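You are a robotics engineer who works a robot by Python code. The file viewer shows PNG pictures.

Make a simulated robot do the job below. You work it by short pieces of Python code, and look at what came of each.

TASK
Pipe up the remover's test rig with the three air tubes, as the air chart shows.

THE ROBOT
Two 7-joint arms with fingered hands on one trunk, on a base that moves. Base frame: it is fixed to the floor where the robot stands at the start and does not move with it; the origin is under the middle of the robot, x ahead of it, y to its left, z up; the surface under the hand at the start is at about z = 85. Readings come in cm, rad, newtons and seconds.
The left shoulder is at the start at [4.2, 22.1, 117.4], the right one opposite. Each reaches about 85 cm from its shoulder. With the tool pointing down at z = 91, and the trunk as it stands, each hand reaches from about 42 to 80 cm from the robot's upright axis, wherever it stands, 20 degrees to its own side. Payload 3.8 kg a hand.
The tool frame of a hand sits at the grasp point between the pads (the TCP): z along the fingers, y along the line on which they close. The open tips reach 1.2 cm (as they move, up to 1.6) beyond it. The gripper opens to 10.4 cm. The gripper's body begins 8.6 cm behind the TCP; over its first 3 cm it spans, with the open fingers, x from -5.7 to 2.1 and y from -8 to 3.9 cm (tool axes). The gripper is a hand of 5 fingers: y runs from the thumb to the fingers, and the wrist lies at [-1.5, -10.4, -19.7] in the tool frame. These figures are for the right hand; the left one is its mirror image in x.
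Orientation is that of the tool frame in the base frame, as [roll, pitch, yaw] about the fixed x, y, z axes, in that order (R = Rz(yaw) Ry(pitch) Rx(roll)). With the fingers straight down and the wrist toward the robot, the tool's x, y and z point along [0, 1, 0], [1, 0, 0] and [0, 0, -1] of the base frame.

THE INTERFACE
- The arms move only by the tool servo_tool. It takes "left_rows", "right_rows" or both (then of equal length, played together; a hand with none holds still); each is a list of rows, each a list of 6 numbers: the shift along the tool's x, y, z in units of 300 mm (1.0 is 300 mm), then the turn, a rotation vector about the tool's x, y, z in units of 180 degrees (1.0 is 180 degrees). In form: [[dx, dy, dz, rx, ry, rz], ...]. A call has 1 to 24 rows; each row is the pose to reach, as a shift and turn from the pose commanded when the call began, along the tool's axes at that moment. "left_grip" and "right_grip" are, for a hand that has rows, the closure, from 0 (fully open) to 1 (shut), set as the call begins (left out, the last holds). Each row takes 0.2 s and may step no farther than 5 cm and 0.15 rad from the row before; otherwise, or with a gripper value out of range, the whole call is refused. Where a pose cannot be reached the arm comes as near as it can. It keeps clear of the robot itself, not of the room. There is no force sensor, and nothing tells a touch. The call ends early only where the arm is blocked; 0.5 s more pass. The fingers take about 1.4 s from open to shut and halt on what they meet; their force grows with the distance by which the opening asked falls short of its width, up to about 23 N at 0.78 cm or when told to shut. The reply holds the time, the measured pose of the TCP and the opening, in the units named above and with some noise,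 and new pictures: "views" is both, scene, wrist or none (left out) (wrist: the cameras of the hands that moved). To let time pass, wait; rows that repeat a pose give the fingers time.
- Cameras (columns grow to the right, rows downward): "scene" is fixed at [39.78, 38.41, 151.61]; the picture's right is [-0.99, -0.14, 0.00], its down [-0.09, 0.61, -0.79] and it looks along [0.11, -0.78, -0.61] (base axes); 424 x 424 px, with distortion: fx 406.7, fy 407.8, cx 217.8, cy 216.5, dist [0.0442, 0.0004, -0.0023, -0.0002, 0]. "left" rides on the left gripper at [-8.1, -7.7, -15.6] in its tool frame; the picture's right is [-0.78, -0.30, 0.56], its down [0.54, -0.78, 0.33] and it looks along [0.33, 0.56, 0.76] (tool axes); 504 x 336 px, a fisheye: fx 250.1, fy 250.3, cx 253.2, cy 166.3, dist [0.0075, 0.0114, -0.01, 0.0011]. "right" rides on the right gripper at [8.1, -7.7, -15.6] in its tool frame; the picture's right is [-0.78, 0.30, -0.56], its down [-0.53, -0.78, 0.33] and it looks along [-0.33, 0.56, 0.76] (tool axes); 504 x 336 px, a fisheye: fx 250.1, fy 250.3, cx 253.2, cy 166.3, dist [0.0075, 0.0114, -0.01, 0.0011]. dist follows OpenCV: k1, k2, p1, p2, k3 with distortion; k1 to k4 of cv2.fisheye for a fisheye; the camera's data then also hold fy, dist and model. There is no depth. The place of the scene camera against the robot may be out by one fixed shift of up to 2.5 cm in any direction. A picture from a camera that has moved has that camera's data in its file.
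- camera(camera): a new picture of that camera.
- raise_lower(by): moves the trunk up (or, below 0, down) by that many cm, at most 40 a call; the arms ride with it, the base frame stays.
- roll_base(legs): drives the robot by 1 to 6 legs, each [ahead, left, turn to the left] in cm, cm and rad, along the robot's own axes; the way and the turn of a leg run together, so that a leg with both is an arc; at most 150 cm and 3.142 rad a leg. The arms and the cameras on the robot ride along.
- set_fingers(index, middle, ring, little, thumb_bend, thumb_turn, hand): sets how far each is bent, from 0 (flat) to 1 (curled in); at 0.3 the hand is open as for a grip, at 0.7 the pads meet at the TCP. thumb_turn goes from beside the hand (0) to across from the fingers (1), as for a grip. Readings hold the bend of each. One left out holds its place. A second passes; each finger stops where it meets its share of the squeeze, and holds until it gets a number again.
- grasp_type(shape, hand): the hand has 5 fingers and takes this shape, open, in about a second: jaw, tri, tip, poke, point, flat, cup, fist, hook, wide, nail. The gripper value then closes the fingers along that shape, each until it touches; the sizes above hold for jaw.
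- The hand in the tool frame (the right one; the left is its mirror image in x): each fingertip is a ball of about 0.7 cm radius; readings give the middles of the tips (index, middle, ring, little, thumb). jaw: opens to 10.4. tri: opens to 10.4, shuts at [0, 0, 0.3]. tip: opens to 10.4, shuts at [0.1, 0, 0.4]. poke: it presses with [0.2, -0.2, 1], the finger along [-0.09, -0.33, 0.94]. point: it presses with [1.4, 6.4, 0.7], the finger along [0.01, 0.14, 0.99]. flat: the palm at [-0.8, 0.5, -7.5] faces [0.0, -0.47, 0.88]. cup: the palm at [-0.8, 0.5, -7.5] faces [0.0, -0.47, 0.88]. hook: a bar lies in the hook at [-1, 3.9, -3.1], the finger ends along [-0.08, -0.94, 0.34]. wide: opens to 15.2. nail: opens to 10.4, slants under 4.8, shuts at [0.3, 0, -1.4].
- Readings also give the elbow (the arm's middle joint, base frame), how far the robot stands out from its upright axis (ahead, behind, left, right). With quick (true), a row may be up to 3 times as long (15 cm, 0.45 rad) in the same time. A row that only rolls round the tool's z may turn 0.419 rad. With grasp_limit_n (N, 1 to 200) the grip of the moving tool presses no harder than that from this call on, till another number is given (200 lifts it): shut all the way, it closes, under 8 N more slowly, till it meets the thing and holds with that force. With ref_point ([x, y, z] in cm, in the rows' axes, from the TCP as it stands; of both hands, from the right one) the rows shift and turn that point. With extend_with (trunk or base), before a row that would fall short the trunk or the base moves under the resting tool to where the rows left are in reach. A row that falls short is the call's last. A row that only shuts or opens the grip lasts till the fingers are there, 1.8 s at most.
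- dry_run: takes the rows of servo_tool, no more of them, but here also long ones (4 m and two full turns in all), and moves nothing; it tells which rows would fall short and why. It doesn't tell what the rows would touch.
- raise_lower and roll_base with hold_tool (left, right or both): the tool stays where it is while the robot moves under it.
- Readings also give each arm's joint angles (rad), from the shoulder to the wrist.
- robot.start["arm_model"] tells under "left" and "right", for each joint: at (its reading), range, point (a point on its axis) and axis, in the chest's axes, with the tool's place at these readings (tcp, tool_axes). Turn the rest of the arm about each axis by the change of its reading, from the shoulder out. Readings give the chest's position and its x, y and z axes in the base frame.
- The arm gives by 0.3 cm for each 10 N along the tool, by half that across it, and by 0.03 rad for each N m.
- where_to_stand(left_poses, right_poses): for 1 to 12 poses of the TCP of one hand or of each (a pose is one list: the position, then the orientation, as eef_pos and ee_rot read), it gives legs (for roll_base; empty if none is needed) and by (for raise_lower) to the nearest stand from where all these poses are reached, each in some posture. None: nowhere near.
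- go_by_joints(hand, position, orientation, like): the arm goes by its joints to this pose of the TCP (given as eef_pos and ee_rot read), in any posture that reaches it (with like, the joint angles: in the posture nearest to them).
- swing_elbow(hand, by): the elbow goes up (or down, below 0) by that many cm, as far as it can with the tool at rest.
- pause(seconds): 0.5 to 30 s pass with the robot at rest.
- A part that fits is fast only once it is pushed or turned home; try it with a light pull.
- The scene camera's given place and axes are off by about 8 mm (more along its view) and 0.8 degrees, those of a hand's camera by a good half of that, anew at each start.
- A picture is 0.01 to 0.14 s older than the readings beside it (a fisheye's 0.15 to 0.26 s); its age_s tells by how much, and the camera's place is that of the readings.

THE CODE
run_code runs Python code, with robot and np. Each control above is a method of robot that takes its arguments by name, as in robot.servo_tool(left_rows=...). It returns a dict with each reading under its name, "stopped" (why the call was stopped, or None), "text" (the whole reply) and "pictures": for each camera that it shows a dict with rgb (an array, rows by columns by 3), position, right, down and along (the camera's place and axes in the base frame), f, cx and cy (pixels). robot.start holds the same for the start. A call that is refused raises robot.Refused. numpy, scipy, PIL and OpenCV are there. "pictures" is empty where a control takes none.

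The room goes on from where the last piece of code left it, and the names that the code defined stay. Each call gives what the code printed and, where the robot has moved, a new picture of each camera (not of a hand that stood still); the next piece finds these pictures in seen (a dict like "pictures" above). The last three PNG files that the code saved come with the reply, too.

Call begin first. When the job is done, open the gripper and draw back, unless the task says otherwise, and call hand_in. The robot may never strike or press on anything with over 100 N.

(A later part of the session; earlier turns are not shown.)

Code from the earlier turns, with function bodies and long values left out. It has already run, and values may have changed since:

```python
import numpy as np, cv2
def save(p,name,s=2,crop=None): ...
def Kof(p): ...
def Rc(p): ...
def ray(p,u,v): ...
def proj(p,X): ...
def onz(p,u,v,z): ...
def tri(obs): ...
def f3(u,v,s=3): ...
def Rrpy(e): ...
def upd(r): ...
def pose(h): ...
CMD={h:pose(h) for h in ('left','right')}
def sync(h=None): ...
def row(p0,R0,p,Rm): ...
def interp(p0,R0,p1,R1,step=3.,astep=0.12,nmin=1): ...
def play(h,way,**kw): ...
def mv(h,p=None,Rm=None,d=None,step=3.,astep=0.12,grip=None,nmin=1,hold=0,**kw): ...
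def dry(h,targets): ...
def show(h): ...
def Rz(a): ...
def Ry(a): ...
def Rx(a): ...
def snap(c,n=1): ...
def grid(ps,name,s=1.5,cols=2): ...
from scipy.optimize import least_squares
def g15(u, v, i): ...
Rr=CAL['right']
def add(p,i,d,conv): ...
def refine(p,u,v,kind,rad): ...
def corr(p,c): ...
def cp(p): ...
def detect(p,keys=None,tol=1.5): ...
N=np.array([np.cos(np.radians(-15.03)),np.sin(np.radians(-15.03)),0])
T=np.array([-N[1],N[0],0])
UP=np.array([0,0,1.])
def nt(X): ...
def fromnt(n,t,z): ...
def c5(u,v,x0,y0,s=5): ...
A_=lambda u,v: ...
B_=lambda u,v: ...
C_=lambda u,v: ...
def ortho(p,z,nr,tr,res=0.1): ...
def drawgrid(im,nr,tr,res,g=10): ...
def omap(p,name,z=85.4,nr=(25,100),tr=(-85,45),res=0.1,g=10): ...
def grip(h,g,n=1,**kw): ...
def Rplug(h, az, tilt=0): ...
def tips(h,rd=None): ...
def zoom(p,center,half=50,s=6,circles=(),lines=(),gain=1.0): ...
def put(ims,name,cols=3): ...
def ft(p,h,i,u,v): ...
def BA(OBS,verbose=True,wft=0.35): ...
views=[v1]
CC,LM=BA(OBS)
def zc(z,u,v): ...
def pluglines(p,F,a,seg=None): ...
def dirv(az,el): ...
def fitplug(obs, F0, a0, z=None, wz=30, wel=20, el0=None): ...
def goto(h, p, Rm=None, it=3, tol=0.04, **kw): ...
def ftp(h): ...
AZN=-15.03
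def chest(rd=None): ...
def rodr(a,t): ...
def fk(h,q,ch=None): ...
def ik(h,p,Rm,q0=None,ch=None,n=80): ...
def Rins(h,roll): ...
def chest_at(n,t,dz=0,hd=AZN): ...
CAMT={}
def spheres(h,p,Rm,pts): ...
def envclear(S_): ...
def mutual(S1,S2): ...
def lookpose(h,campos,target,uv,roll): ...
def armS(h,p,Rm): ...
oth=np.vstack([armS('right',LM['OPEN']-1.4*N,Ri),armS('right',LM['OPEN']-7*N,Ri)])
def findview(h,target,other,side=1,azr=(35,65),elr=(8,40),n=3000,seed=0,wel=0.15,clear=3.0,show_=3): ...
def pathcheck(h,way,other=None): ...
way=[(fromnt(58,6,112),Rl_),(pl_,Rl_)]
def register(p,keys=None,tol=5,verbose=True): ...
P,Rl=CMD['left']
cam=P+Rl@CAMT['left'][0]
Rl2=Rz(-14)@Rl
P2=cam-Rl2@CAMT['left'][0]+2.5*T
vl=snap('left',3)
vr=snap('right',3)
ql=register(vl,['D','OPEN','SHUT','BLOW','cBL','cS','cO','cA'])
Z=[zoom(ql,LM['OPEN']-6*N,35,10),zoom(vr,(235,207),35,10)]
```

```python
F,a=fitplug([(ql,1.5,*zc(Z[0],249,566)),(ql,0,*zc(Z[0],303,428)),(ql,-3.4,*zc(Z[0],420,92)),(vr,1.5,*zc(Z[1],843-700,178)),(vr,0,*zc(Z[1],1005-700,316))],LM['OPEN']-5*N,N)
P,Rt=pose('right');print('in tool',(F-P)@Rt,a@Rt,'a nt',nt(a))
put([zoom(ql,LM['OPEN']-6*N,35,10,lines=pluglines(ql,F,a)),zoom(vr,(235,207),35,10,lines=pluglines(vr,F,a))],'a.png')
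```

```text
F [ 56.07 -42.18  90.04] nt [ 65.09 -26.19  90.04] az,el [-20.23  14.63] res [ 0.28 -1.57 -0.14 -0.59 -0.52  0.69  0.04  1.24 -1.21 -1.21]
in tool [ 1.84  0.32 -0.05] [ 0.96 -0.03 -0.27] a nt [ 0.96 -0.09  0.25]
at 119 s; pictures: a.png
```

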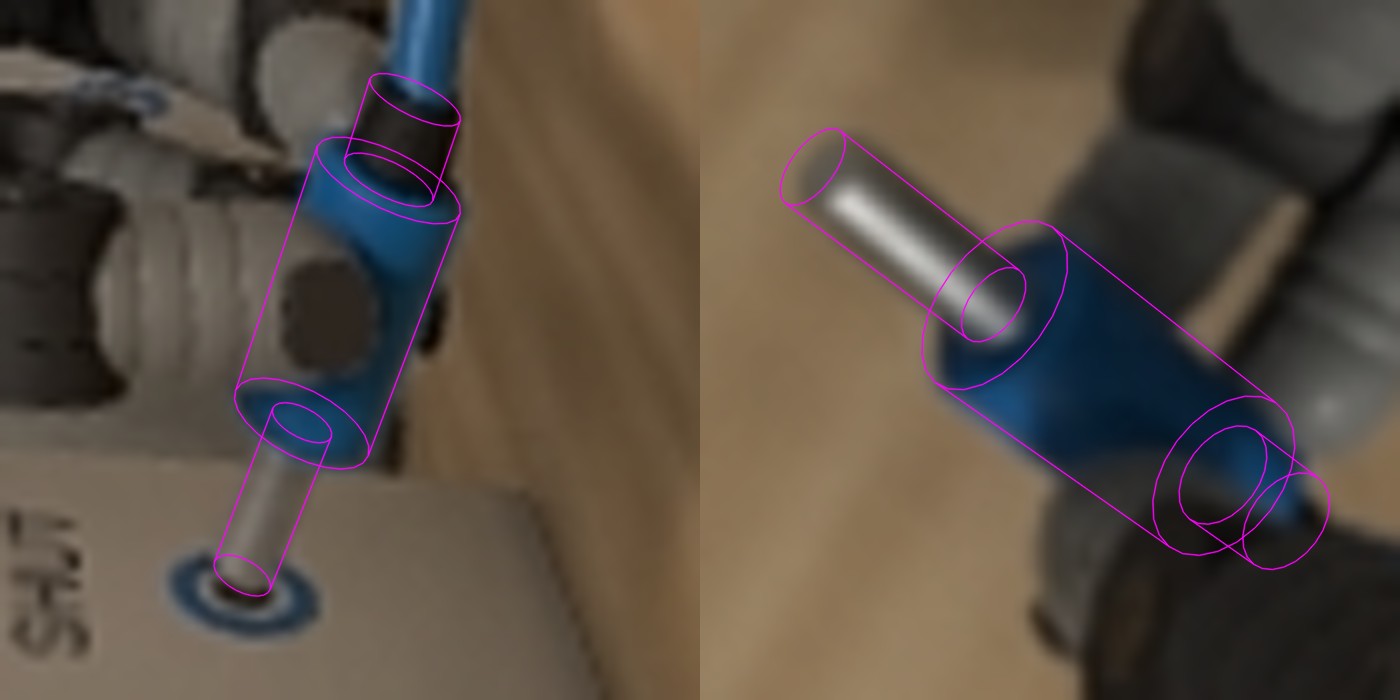

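```python
Pd=fromnt(59,-33,86.75);Rd=Rplug('right',AZN)
way=[(Pd+3*UP,Rd),(Pd,Rd)]
pathcheck('right',way)
mv('right',*way[0],step=2,astep=0.1);mv('right',*way[1],step=0.8,hold=1);show('right');ftp('right')
mv('right',d=(0,0,-0.3),hold=1);show('right')
grip('right',0.72,2)
mv('right',d=(0,0,3),step=1)
upd(robot.grasp_type(shape='tip',hand='right'));grip('right',0.72);ftp('right')
mv('right',Rm=Rplug('right',AZN,15),hold=2)
vr=snap('right',2);vl=snap('left',2);ql=register(vl,['D','OPEN','SHUT','BLOW','cBL','cS','cO','cA'])
Z=[zoom(ql,fromnt(60,-33,85.8),35,10),zoom(vr,fromnt(60,-33,85.8),35,10)];put(Z,'a.png')
```

```text
path: ikerr 0.00 margin 0.24 env -2.0 mutual 4.1
right pos [ 48.54 -47.09  86.95] err [0.12 0.08 0.2 ] rot err [-0.05 -0.05 -0.04] w 1.17 q [0.456, 0.058, -0.07, 1.288, -0.571, -1.717, 1.517] elbow [17.76, -28.99, 104.7]
w 1.17 tips [ 0.85  1.34  0.3  -0.83  1.21  0.32 -0.06 -0.92  0.08] bend [0.66, 0.68, 1.0, 1.0, 0.66, 1.0]
right pos [ 48.48 -47.08  86.55] err [0.06 0.09 0.1 ] rot err [-0.02  0.06 -0.04] w 1.17 q [0.456, 0.056, -0.07, 1.281, -0.571, -1.712, 1.522] elbow [17.76, -28.99, 104.7]
w 2.62 tips [ 0.08  1.58  0.32 -0.82 -0.39 -4.83  0.11 -1.91  0.26] bend [0.63, 0.93, 0.96, 0.96, 0.6, 1.0]
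reg left {'D': (0.0, -0.1), 'OPEN': (-0.1, 0.1), 'SHUT': (0.1, -0.0), 'BLOW': (0.4, -0.2), 'cBL': (-0.2, 0.1), 'cS': (-0.0, 0.1), 'cO': (-0.1, 0.1), 'cA': (0.0, -0.0)} shift nt [ 0.05 -0.12  0.2 ] rot [-0.09 -0.13  0.09]
at 129 s; pictures: scene, right, a.png
```

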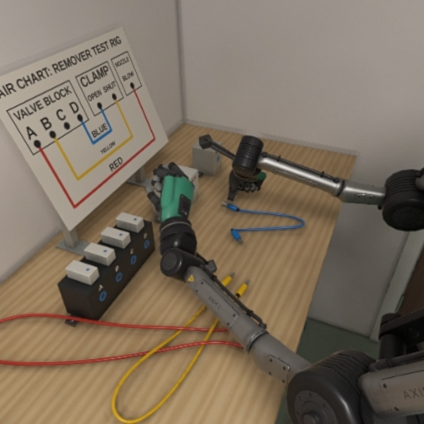

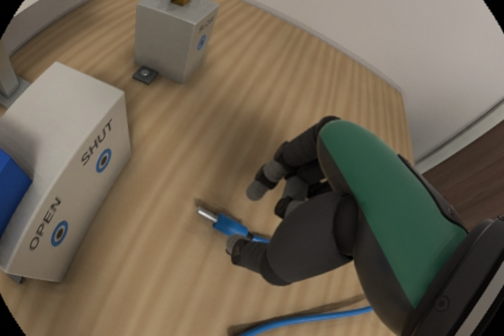

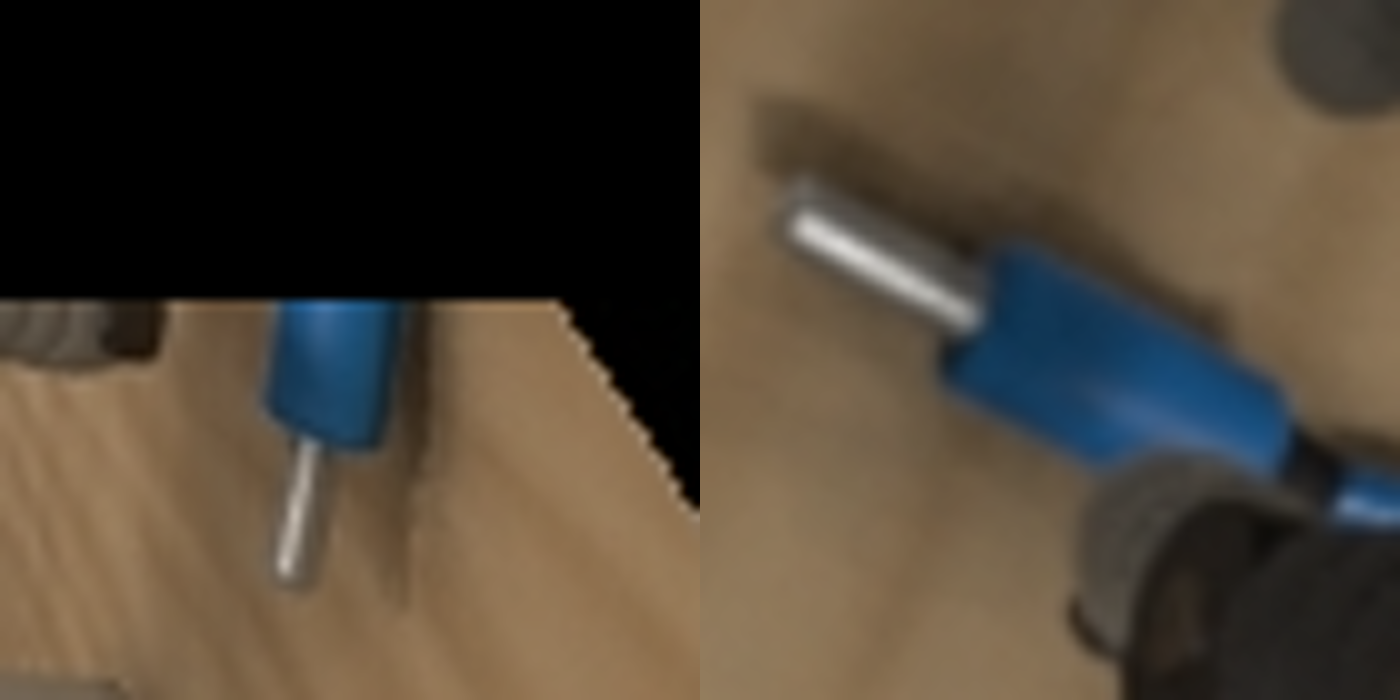

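```python
qr=register(vr,['OPEN','SHUT','BLOW'])
F,a=fitplug([(ql,1.5,*zc(Z[0],296,570)),(ql,0,*zc(Z[0],322,425)),(qr,1.5,*zc(Z[1],815-700,215)),(qr,0,*zc(Z[1],985-700,303)),(qr,-3.4,*zc(Z[1],1335-700,487))],fromnt(60,-33,86),N)
put([zoom(ql,fromnt(60,-33,85.8),35,10,lines=pluglines(ql,F,a)),zoom(qr,fromnt(60,-33,85.8),35,10,lines=pluglines(qr,F,a))],'a.png')
sc=snap('scene',3);save(sc,'b.png',6,(190,150,330,270))
```

```text
reg right {'OPEN': (-0.0, -0.1), 'SHUT': (0.1, 0.1), 'BLOW': (-0.0, -0.1)} shift nt [0.02 0.09 0.07] rot [ 0.15  0.03 -0.01]
F [ 50.22 -47.57  86.39] nt [ 60.84 -32.92  86.39] az,el [-17.72   3.9 ] res [ 0.63 -1.62 -0.98 -0.15 -0.03  0.21 -0.94  0.02 -0.48 -0.24]
at 129 s; pictures: a.png, b.png
```

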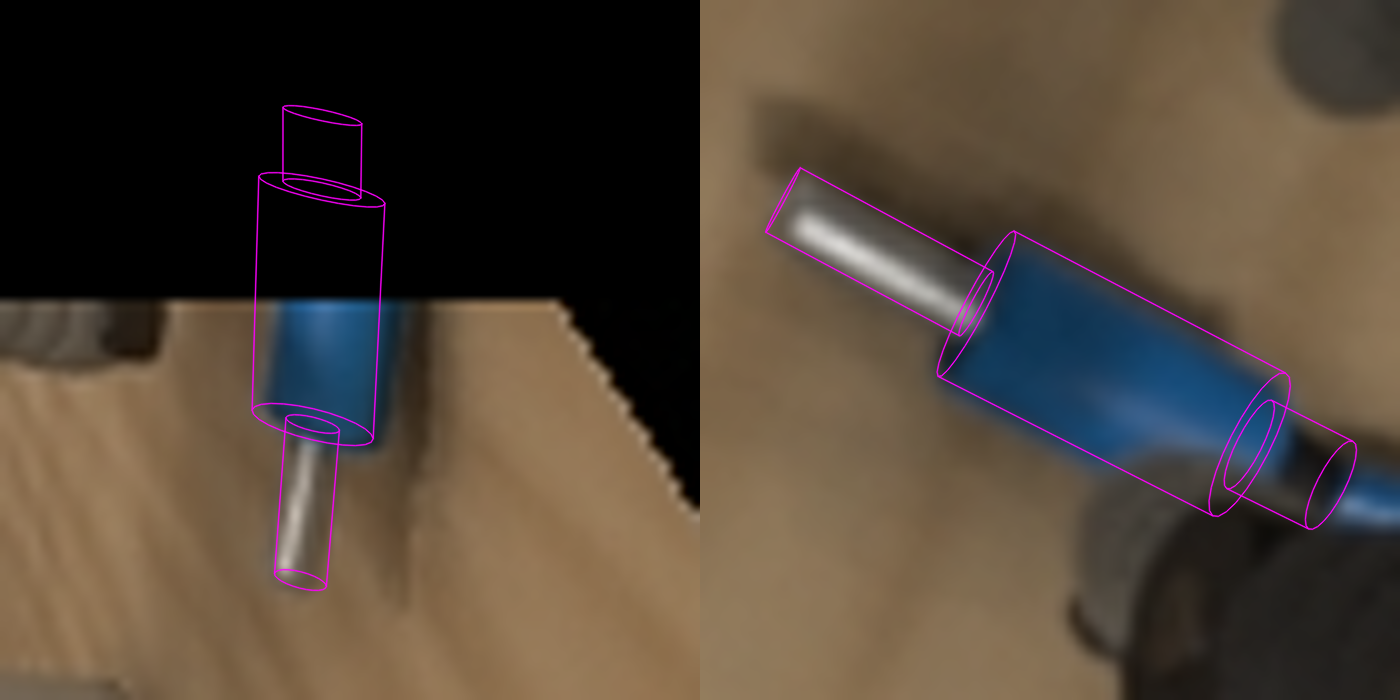

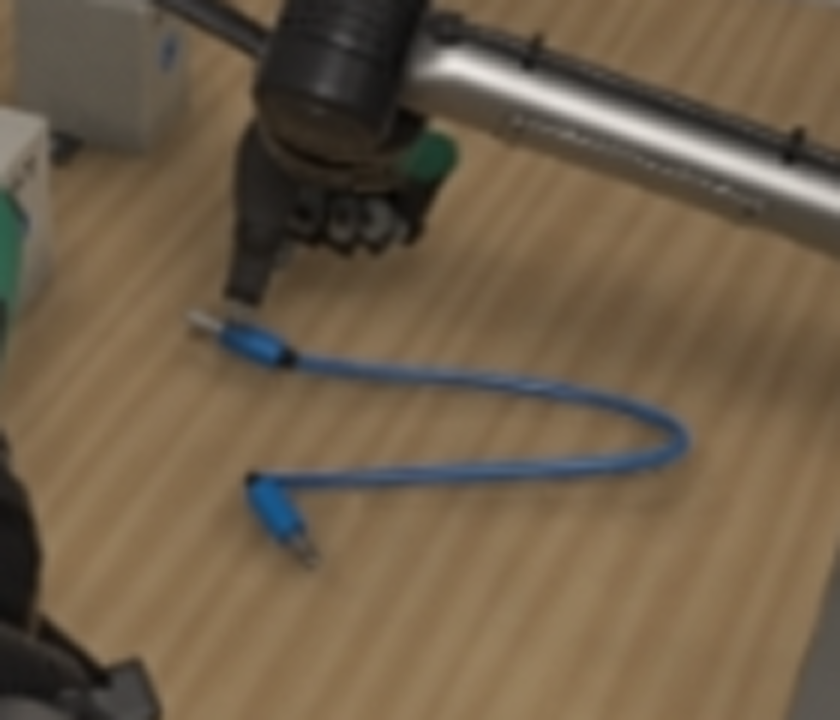

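```python
def pick(h,C,az,tilt,zb=85.95,off=None,close=True):
    Rg=Rplug(h,az,tilt);sx=1 if h=='right' else -1
    C=np.array([C[0],C[1],zb]);G=C-Rg@np.array([0.1*sx,0,0.3])
    mv(h,G+2.5*UP,Rg,step=2,astep=0.1,hold=1)
    e=pose(h)[0]-CMD[h][0]
    mv(h,G+0.7*UP-e*[1,1,0.5],step=0.8,hold=1)
    e=0.5*e+0.5*(pose(h)[0]-CMD[h][0])
    mv(h,G-e,step=0.4,hold=1)
    print('tips',nt(tips(h)[[0,4]]).ravel(),'mid-target',nt(tips(h)[[0,4]].mean(0)-C));ftp(h)
    return G,Rg
C=F-1.45*a-np.array(qr['position']-cp(vr)['position'])
G,Rg=pick('right',C,-17.5,25)
v=snap('right',2);sc=snap('scene',3)
put([zoom(v,(235,207),35,10),zoom(sc,C,25,14)],'a.png')
```

```text
tips [ 59.15 -35.25  85.85  59.32 -30.77  85.92] mid-target [-0.13 -0.06 -0.07]
w 2.87 tips [ 0.03  2.21  0.36 -0.89 -0.45 -4.8   0.03 -2.27  0.3 ] bend [0.58, 0.93, 0.95, 0.96, 0.6, 1.0]
at 132 s; pictures: scene, right, a.png
```

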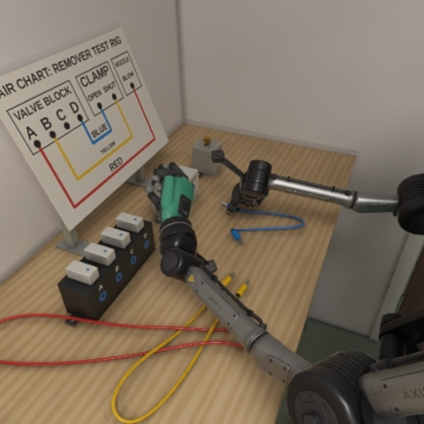

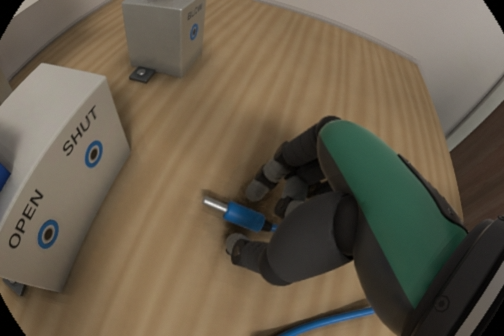

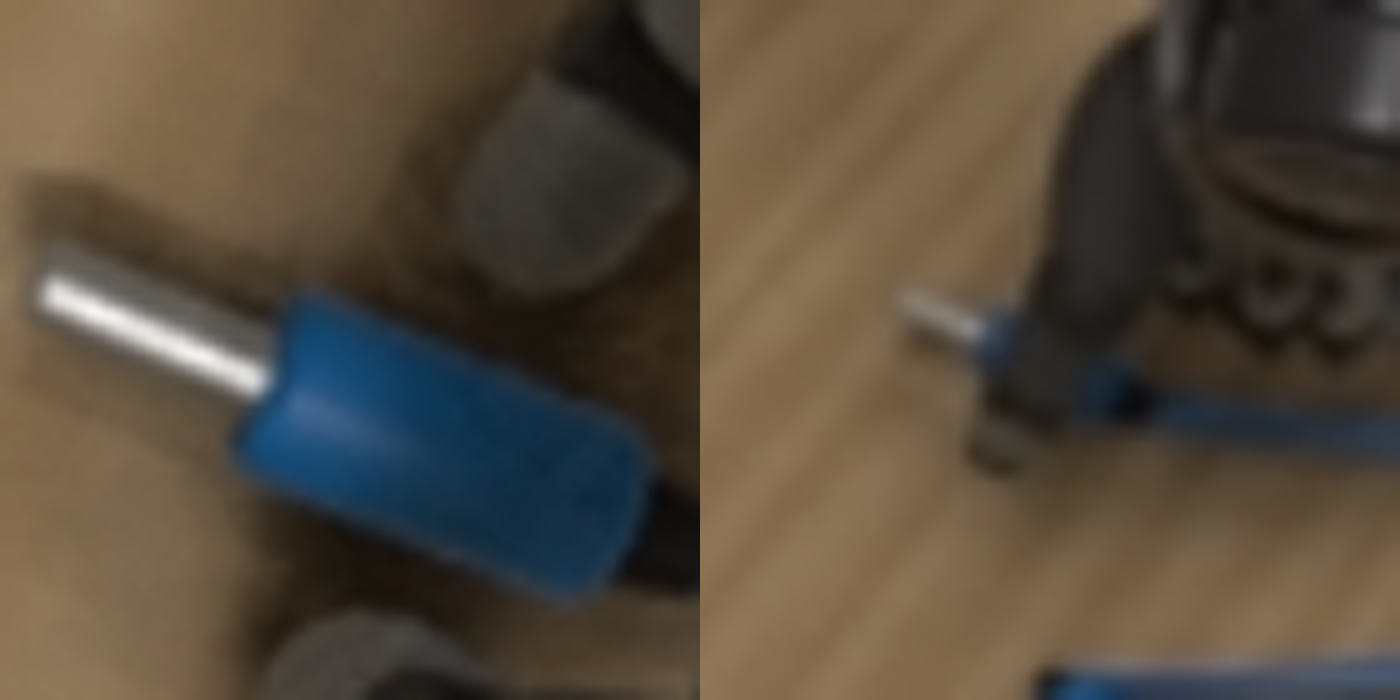

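```python
mv('right',d=-0.2*N+0.03*UP,hold=1)
grip('right',0.84);grip('right',1.0,3);ftp('right')
va=snap('right',2)
mv('right',d=(0,0,3.5),step=0.8,hold=2);ftp('right')
vb=snap('right',2)
Rr0=rodr(N,np.radians(20))@Rplug('right',AZN,15)
mv('right',LM['OPEN']-6.5*N+0.3*UP,Rr0,step=1.5,astep=0.08,hold=2);ftp('right')
KL=['D','OPEN','SHUT','BLOW','cBL','cS','cO','cA']
vl=snap('left',3);vr=snap('right',3);ql=register(vl,KL)
Z=[zoom(ql,LM['OPEN']-5.5*N,35,10),zoom(vr,(235,207),35,10),zoom(va,(235,207),35,10),zoom(vb,(235,207),35,10)];put(Z,'a.png',2)
```

```text
w 1.43 tips [ 0.08  1.19  0.32 -0.83 -0.21 -5.87  0.07 -1.09  0.14] bend [0.67, 1.0, 1.0, 1.0, 0.65, 1.0]
w 1.45 tips [ 0.08  1.19  0.32 -0.83 -0.21 -5.87 -0.07 -1.03  0.14] bend [0.67, 1.0, 1.0, 1.0, 0.65, 1.0]
w 1.39 tips [ 0.08  1.19  0.32 -0.83 -0.21 -5.87 -0.07 -1.03  0.14] bend [0.67, 1.0, 1.0, 1.0, 0.65, 1.0]
reg left {'D': (0.0, -0.1), 'OPEN': (-0.2, 0.0), 'SHUT': (0.8, -0.1), 'BLOW': (0.6, -3.2), 'cBL': (-0.2, 0.1), 'cS': (0.1, 0.1), 'cO': (-0.2, 0.1), 'cA': (0.1, -0.1)} shift nt [ 0.05 -0.11  0.16] rot [-0.19 -0.13  0.13]
at 138 s; pictures: scene, right, a.png
```

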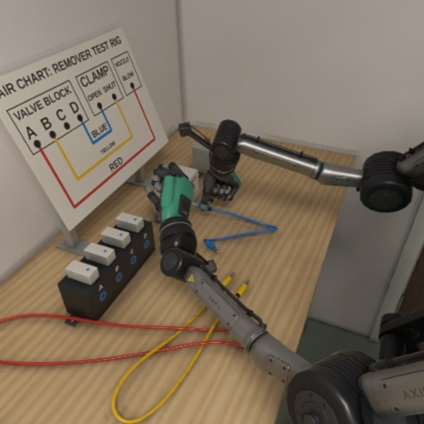

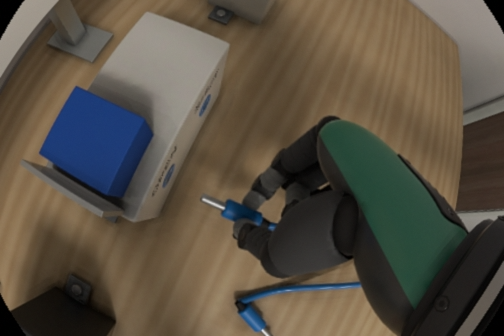

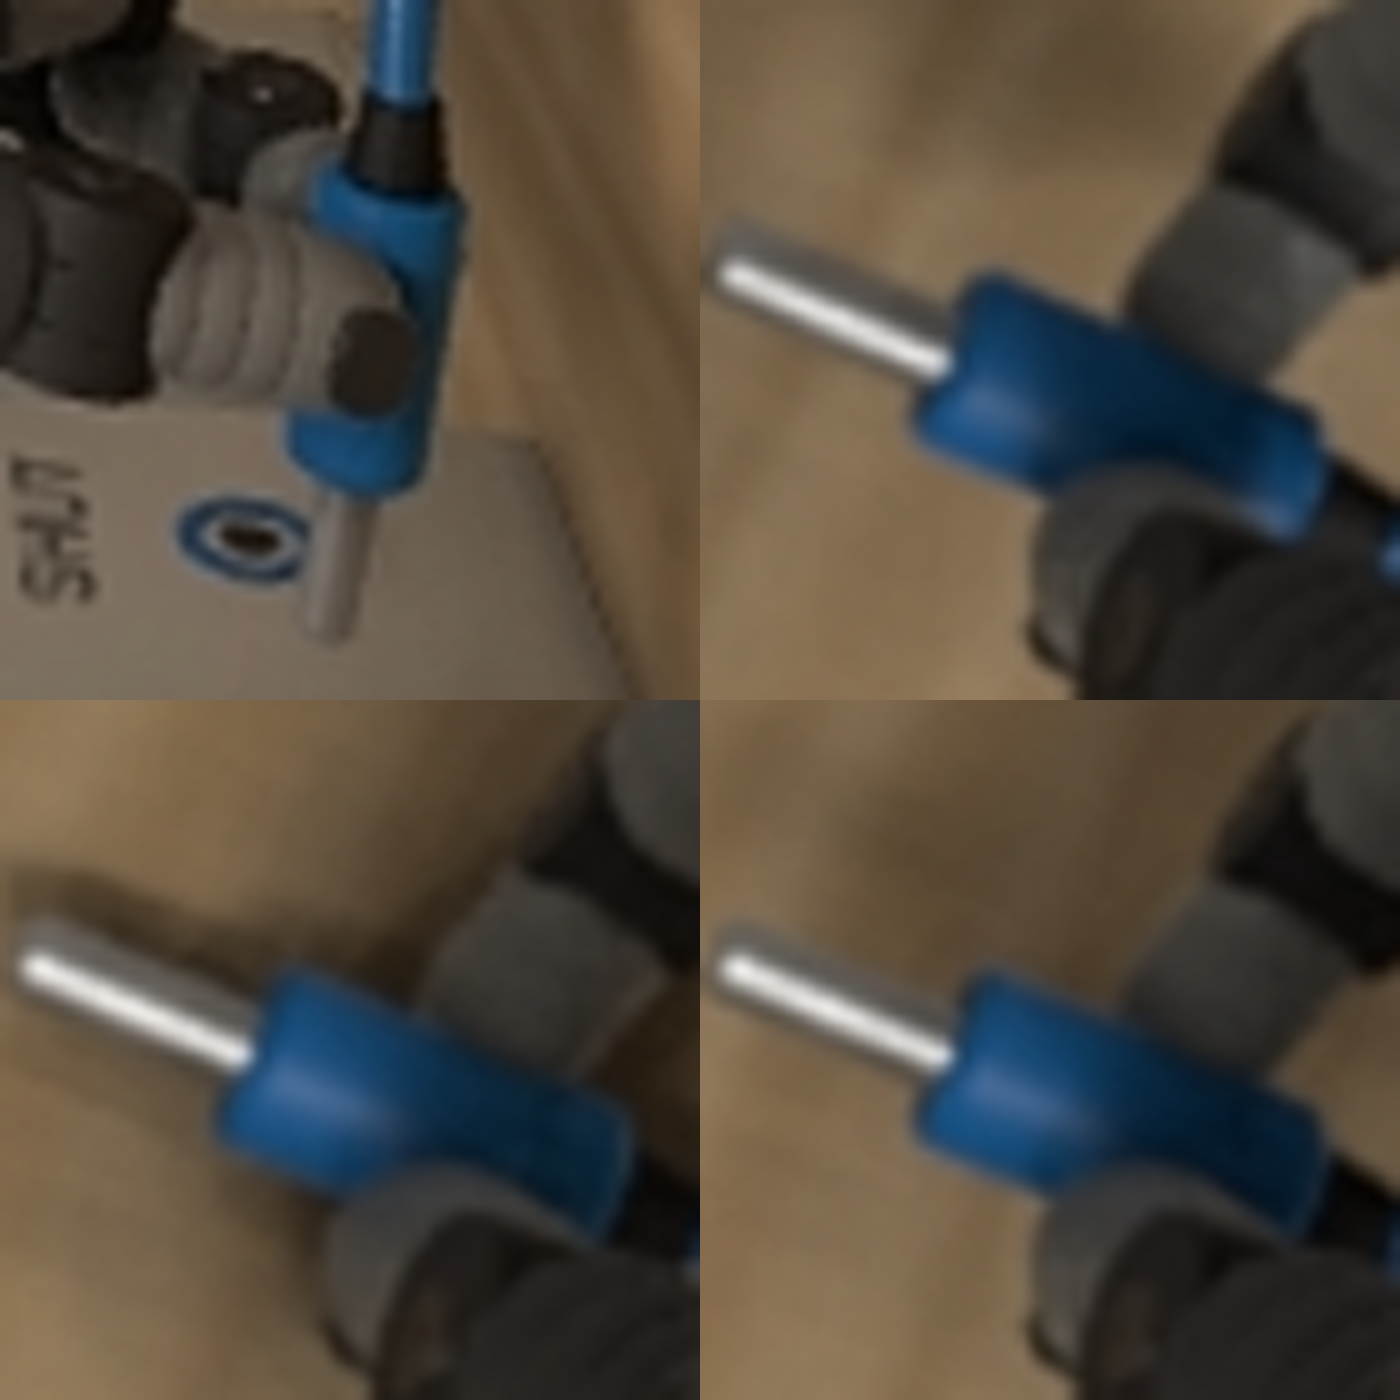

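```python
qr=register(vr,['OPEN','SHUT'])
F,a=fitplug([(ql,1.5,*zc(Z[0],328,615)),(ql,0,*zc(Z[0],352,462)),(ql,-3.4,*zc(Z[0],405,100)),(qr,1.5,*zc(Z[1],752-700,262)),(qr,0,*zc(Z[1],958-700,352)),(qr,-2.6,*zc(Z[1],1298-700,482))],LM['OPEN']-5*N,N)
P,Rt=pose('right');print('in tool',(F-P)@Rt,a@Rt,'a nt',nt(a))
put([zoom(ql,LM['OPEN']-5.5*N,35,10,lines=pluglines(ql,F,a)),zoom(qr,(235,207),35,10,lines=pluglines(qr,F,a))],'a.png')
```

```text
reg right {'OPEN': (0.1, 0.1), 'SHUT': (-0.1, -0.1)} shift nt [0.04 0.06 0.08] rot [ 0.08 -0.04 -0.77]
F [ 56.69 -41.86  89.63] nt [ 65.6  -25.72  89.63] az,el [-11.87   4.27] res [ 0.06 -2.36  0.07 -1.55 -0.81 -1.2  -0.01  0.97 -1.29 -0.13 -3.01 -0.46]
in tool [1.7  0.06 0.76] [ 0.97 -0.08  0.21] a nt [1.   0.06 0.07]
at 138 s; pictures: a.png
```

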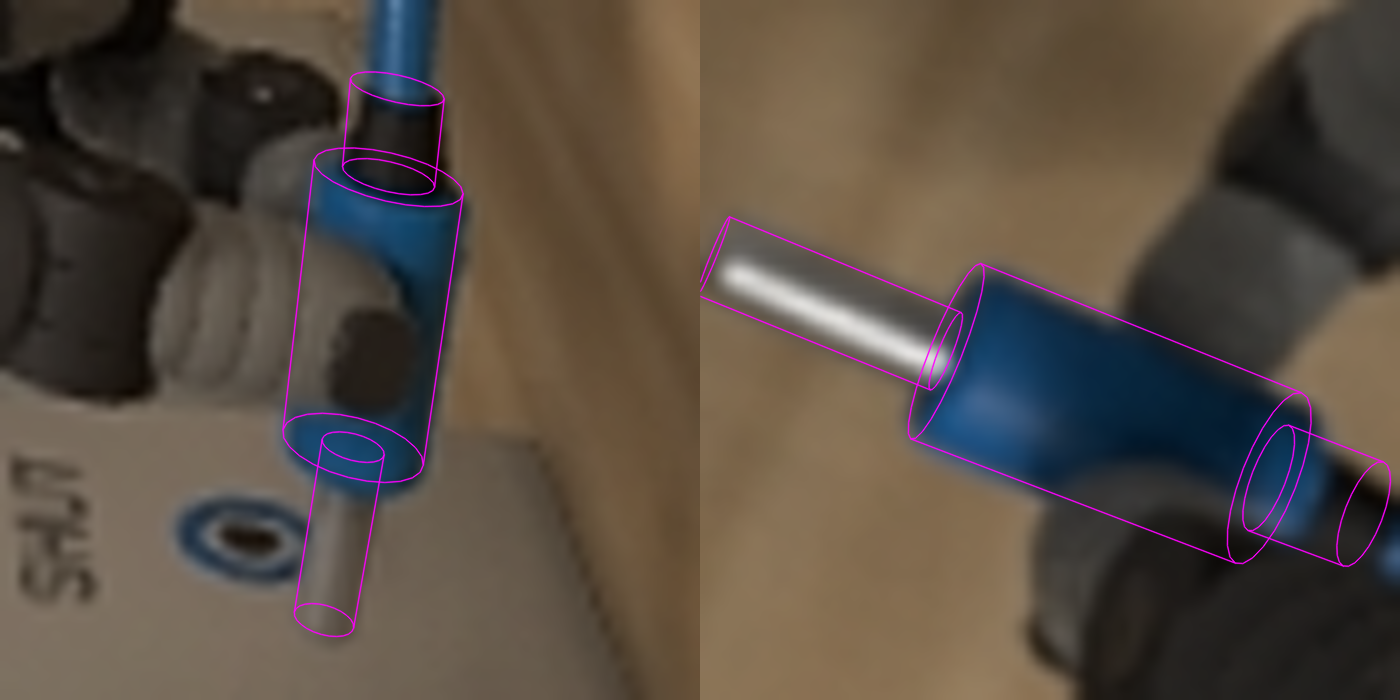

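```python
SEG=[(0,1.8,0.3),(-2.75,0,0.68),(-3.45,-2.75,0.42)]
def align(h,F,a,port,gap,gain=1.0,step=1.0):
    # turn about the tip so that a -> N, and put the tip 'gap' before the port; works on the command
    tip=F+1.8*a;ax=np.cross(a,N);ang=np.arcsin(np.linalg.norm(ax))*gain
    dR=rodr(ax/max(np.linalg.norm(ax),1e-9),ang);P,Rt=pose(h)
    Pn=(port-gap*N)+dR@(P-tip)
    print('tip off (n,t,z)',nt(tip-port),'dir',np.degrees(nt(a)[1:]))
    mv(h,CMD[h][0]+(Pn-P),dR@CMD[h][1],step=step,astep=0.05,hold=2)
    P2,Rt2=pose(h);dR2=Rt2@Rt.T;F2=P2+dR2@(F-P);a2=dR2@a
    print('expected tip off',nt(F2+1.8*a2-port))
    return F2,a2
F,a=align('right',F,a,LM['OPEN'],0.8);ftp('right')
def look(h,port,F,a,KL,lines=False,half=30,s=8):
    o='left' if h=='right' else 'right'
    vo=snap(o,3);vh=snap(h,3);sc=snap('scene',4)
    qo=register(vo,KL);qh=cp(vh);qh['done']=1;qs=cp(sc);qs['done']=1
    c=F+0.8*a
    Z=[zoom(q,c,hf,ss,lines=pluglines(q,F,a) if lines else (),gain=1.3) for q,hf,ss in [(qo,half,s),(qh,half,s),(qs,half//2,s*2)]]
    put(Z,'a.png');return qo,qh,qs,Z
KL=['D','OPEN','SHUT','cBL','cS','cO','cA']
ql,qr,qs,Z=look('right',LM['OPEN'],F,a,['D','SHUT','cBL','cS','cO','cA'])
```

```text
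tip off (n,t,z) [-2.88  0.35  0.14] dir [3.15 4.27]
expected tip off [-0.62 -0.2  -0.06]
w 1.39 tips [ 0.08  1.19  0.32 -0.83 -0.21 -5.87 -0.07 -1.03  0.14] bend [0.67, 1.0, 1.0, 1.0, 0.65, 1.0]
reg left {'D': (0.0, -0.0), 'cBL': (-0.1, 0.0), 'cS': (0.2, 0.0), 'cO': (-0.1, 0.1), 'cA': (-0.0, -0.1)} shift nt [ 0.07 -0.13  0.15] rot [-0.17 -0.19  0.11]
at 140 s; pictures: scene, right, a.png
```

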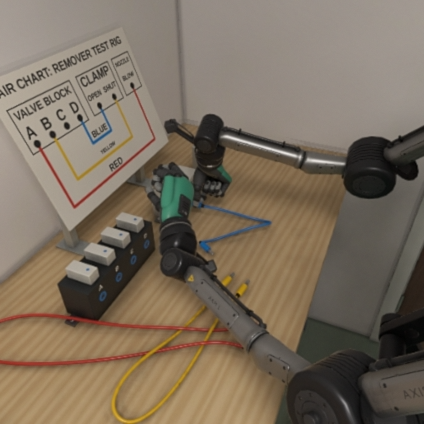

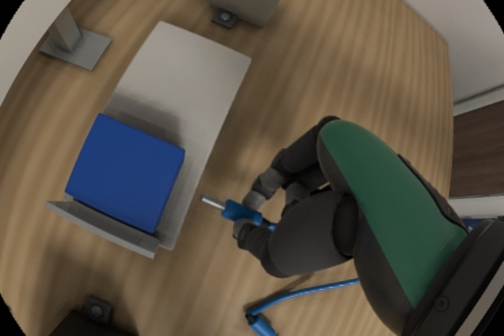

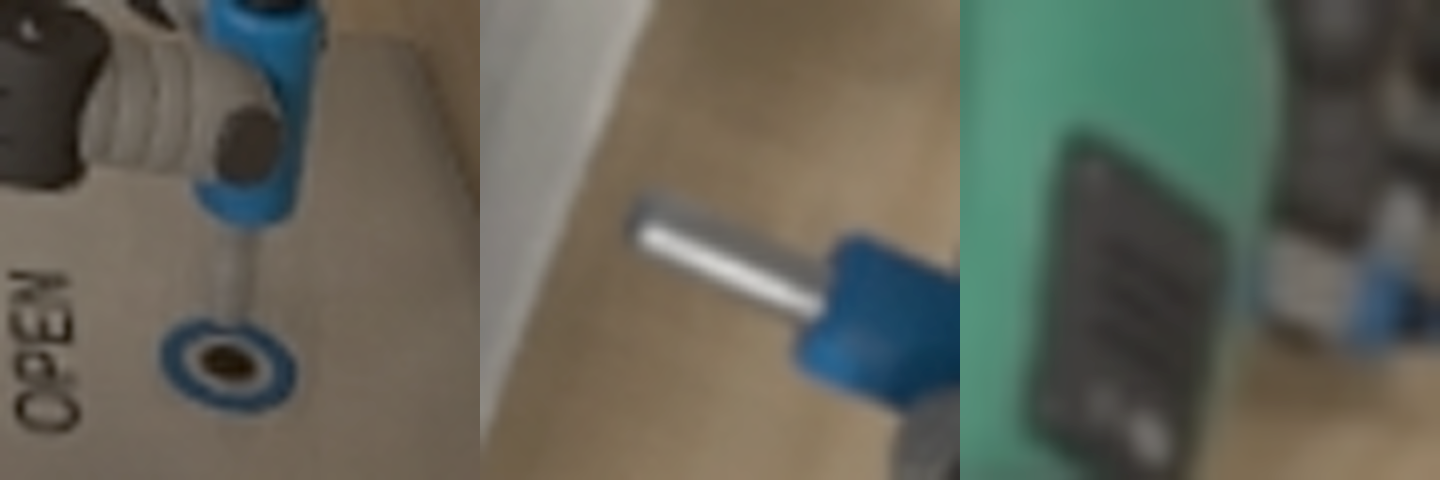

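```python
NF=70.29
def face(q,tr,zr=(84,99),res=0.025):
    zz,tt=np.meshgrid(np.arange(zr[1],zr[0],-res),np.arange(tr[1],tr[0],-res),indexing='ij')
    X=NF*N+tt[...,None]*T+zz[...,None]*UP
    uv=proj(q,X.reshape(-1,3)).reshape(*zz.shape,2).astype(np.float32)
    im=cv2.remap(q['rgb'],uv[...,0],uv[...,1],cv2.INTER_CUBIC)
    return np.clip(255*(im/255.)**(1/1.3),0,255).astype(np.uint8)
qa=register(views[3],['D','OPEN','SHUT','BLOW']);qb=register(Rr[3],['A','B','C','D','OPEN','SHUT','cO','cS','cBL']);qc=register(views[1],['OPEN','SHUT','BLOW'])
put([face(ql,(-38,-20)),face(qa,(-38,-20)),face(qb,(-13,13),res=0.036),face(qc,(-58,-40))],'a.png',2)
```

```text
reg right {'D': (0.0, -0.1), 'OPEN': (-0.0, 0.1), 'SHUT': (-0.0, 0.0), 'BLOW': (0.0, -0.0)} shift nt [0.06 0.04 0.04] rot [0.04 0.04 0.04]
reg right {'A': (-0.1, -0.1), 'B': (0.0, 0.1), 'C': (-0.0, 0.0), 'D': (0.0, 0.1), 'OPEN': (-0.0, -0.0), 'SHUT': (0.1, -0.0), 'cO': (-0.1, -0.0), 'cS': (0.0, 0.0), 'cBL': (0.0, 0.0)} shift nt [-0.02 -0.04  0.12] rot [-0.04 -0.1   0.04]
reg right {'OPEN': (0.0, 0.0), 'SHUT': (-0.1, 0.0), 'BLOW': (0.0, -0.0)} shift nt [-0.1  -0.01  0.  ] rot [-0.03  0.06 -0.1 ]
at 140 s; pictures: a.png
```

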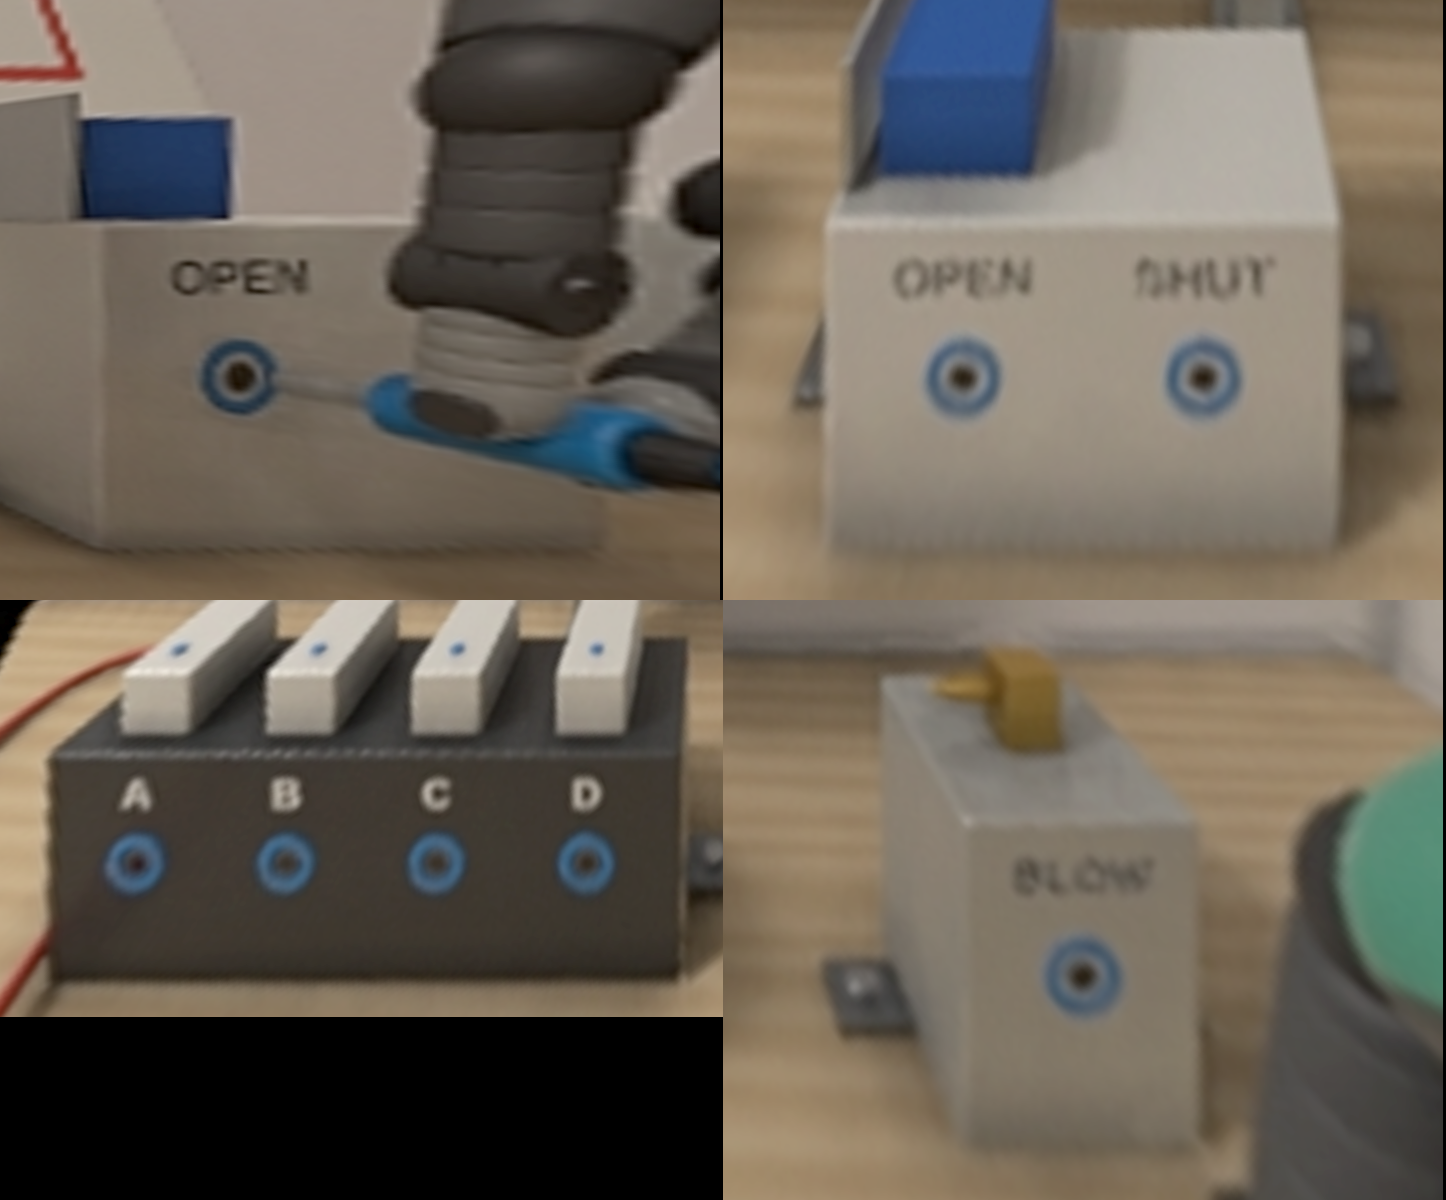

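```python
EDG=[]
for t0,t1 in [(11.1,-11.6),(-22.6,-35.37),(-46.05,-51.9)]:
    EDG.append(np.array([fromnt(NF,t,93.5) for t in np.linspace(t0,t1,12)]))
    for t in (t0,t1): EDG.append(np.array([fromnt(n,t,93.5) for n in np.linspace(NF,NF+3,4)]))
def axisline(port): return [np.array([port-N*s for s in np.linspace(0,5,6)])]
put([zoom(qr,LM['OPEN']+T*-3+UP*2,115,4,lines=EDG+pluglines(qr,F,a)+axisline(LM['OPEN'])),zoom(ql,LM['OPEN']-1.5*N,25,14,lines=pluglines(ql,F,a)+axisline(LM['OPEN']),gain=1.3)],'a.png')
print(nt(qr['position']))
```

```text
[ 70.7  -25.41 107.29]
at 140 s; pictures: a.png
```

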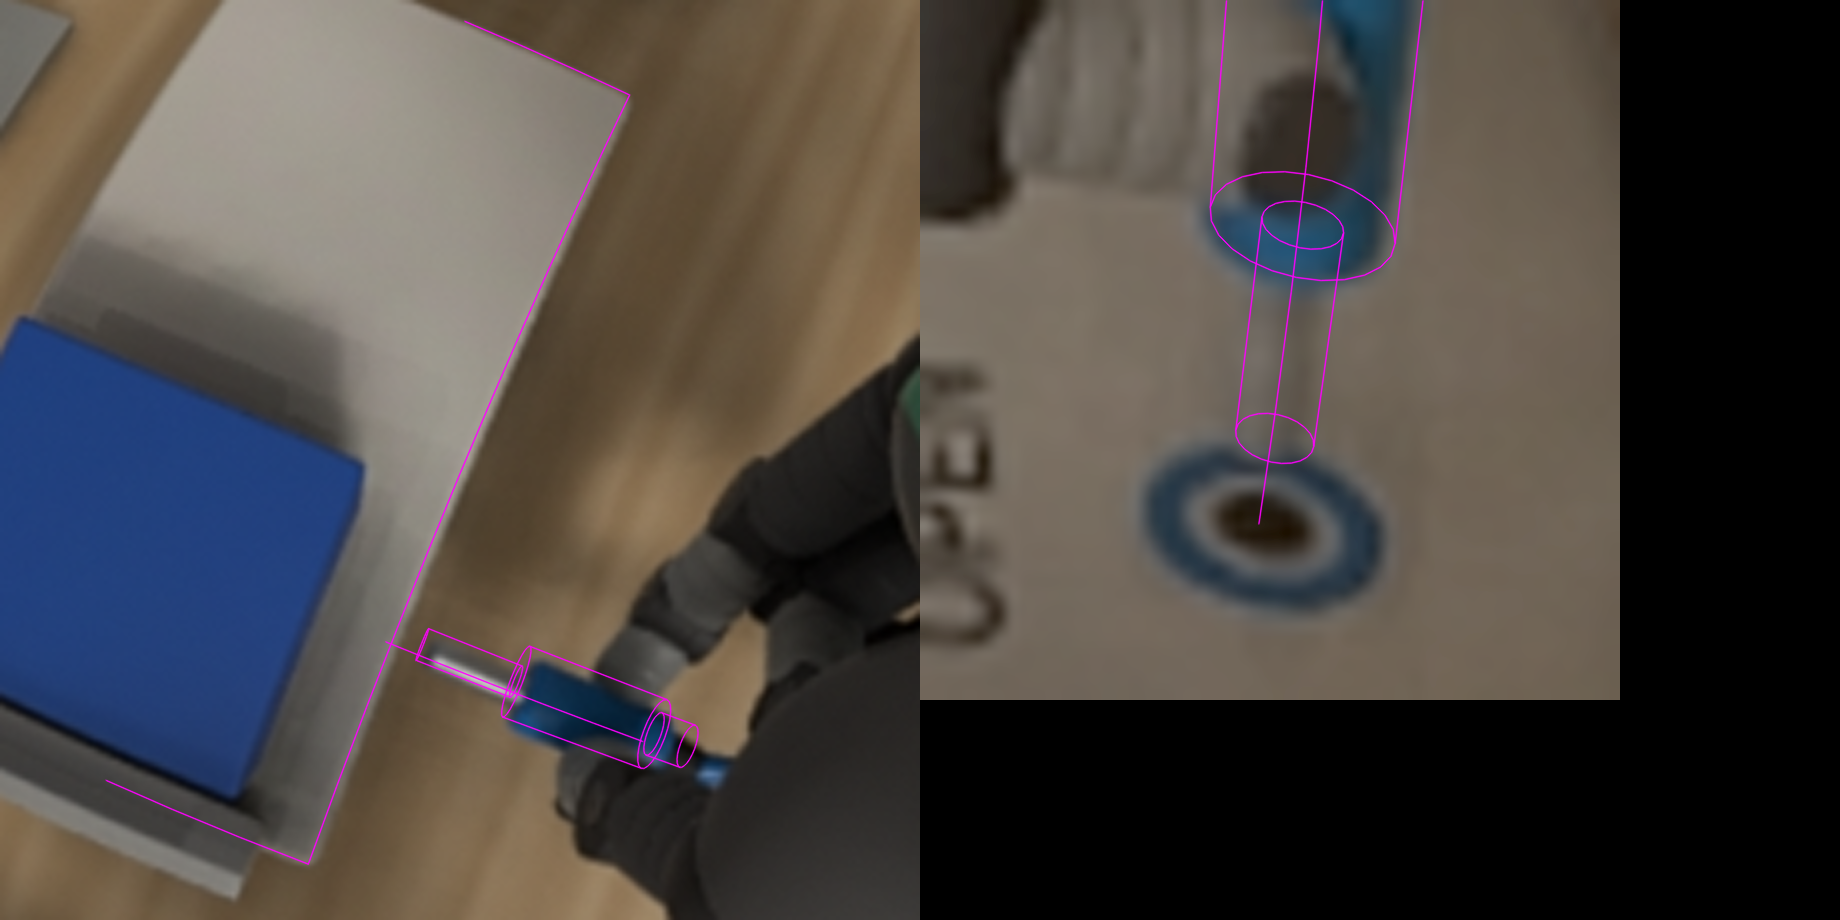

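```python
Pa,Ra=pose('right')
def push(h,d,port,step=0.3,show_=True):
    mv(h,d=d*N,step=step,hold=2);P,Rt=pose(h);print('moved',nt(P-Pa),'err',nt(P-CMD[h][0]),end=' ');ftp(h)
    o='left' if h=='right' else 'right'
    vo=snap(o,2);vh=snap(h,2)
    return [zoom(vo,port-1.5*N,30,8,gain=1.3),zoom(vh,(230,207) if h=='right' else (274,207),40,6,gain=1.3)]
Z=push('right',0.6,LM['OPEN'])+push('right',0.6,LM['OPEN']);put(Z,'a.png',4)
```

```text
moved [0.44 0.13 0.05] err [ 0.01  0.13 -0.02] w 1.39 tips [ 0.08  1.19  0.32 -0.83 -0.21 -5.87 -0.07 -1.03  0.14] bend [0.67, 1.0, 1.0, 1.0, 0.65, 1.0]
moved [ 1.15 -0.09  0.16] err [ 0.12 -0.09  0.09] w 0.0 tips [ 0.09  0.84  0.42 -0.85 -0.36 -4.69 -0.04 -0.63  0.29] bend [0.67, 0.93, 0.95, 0.96, 0.7, 1.0]
at 144 s; pictures: scene, right, a.png
```

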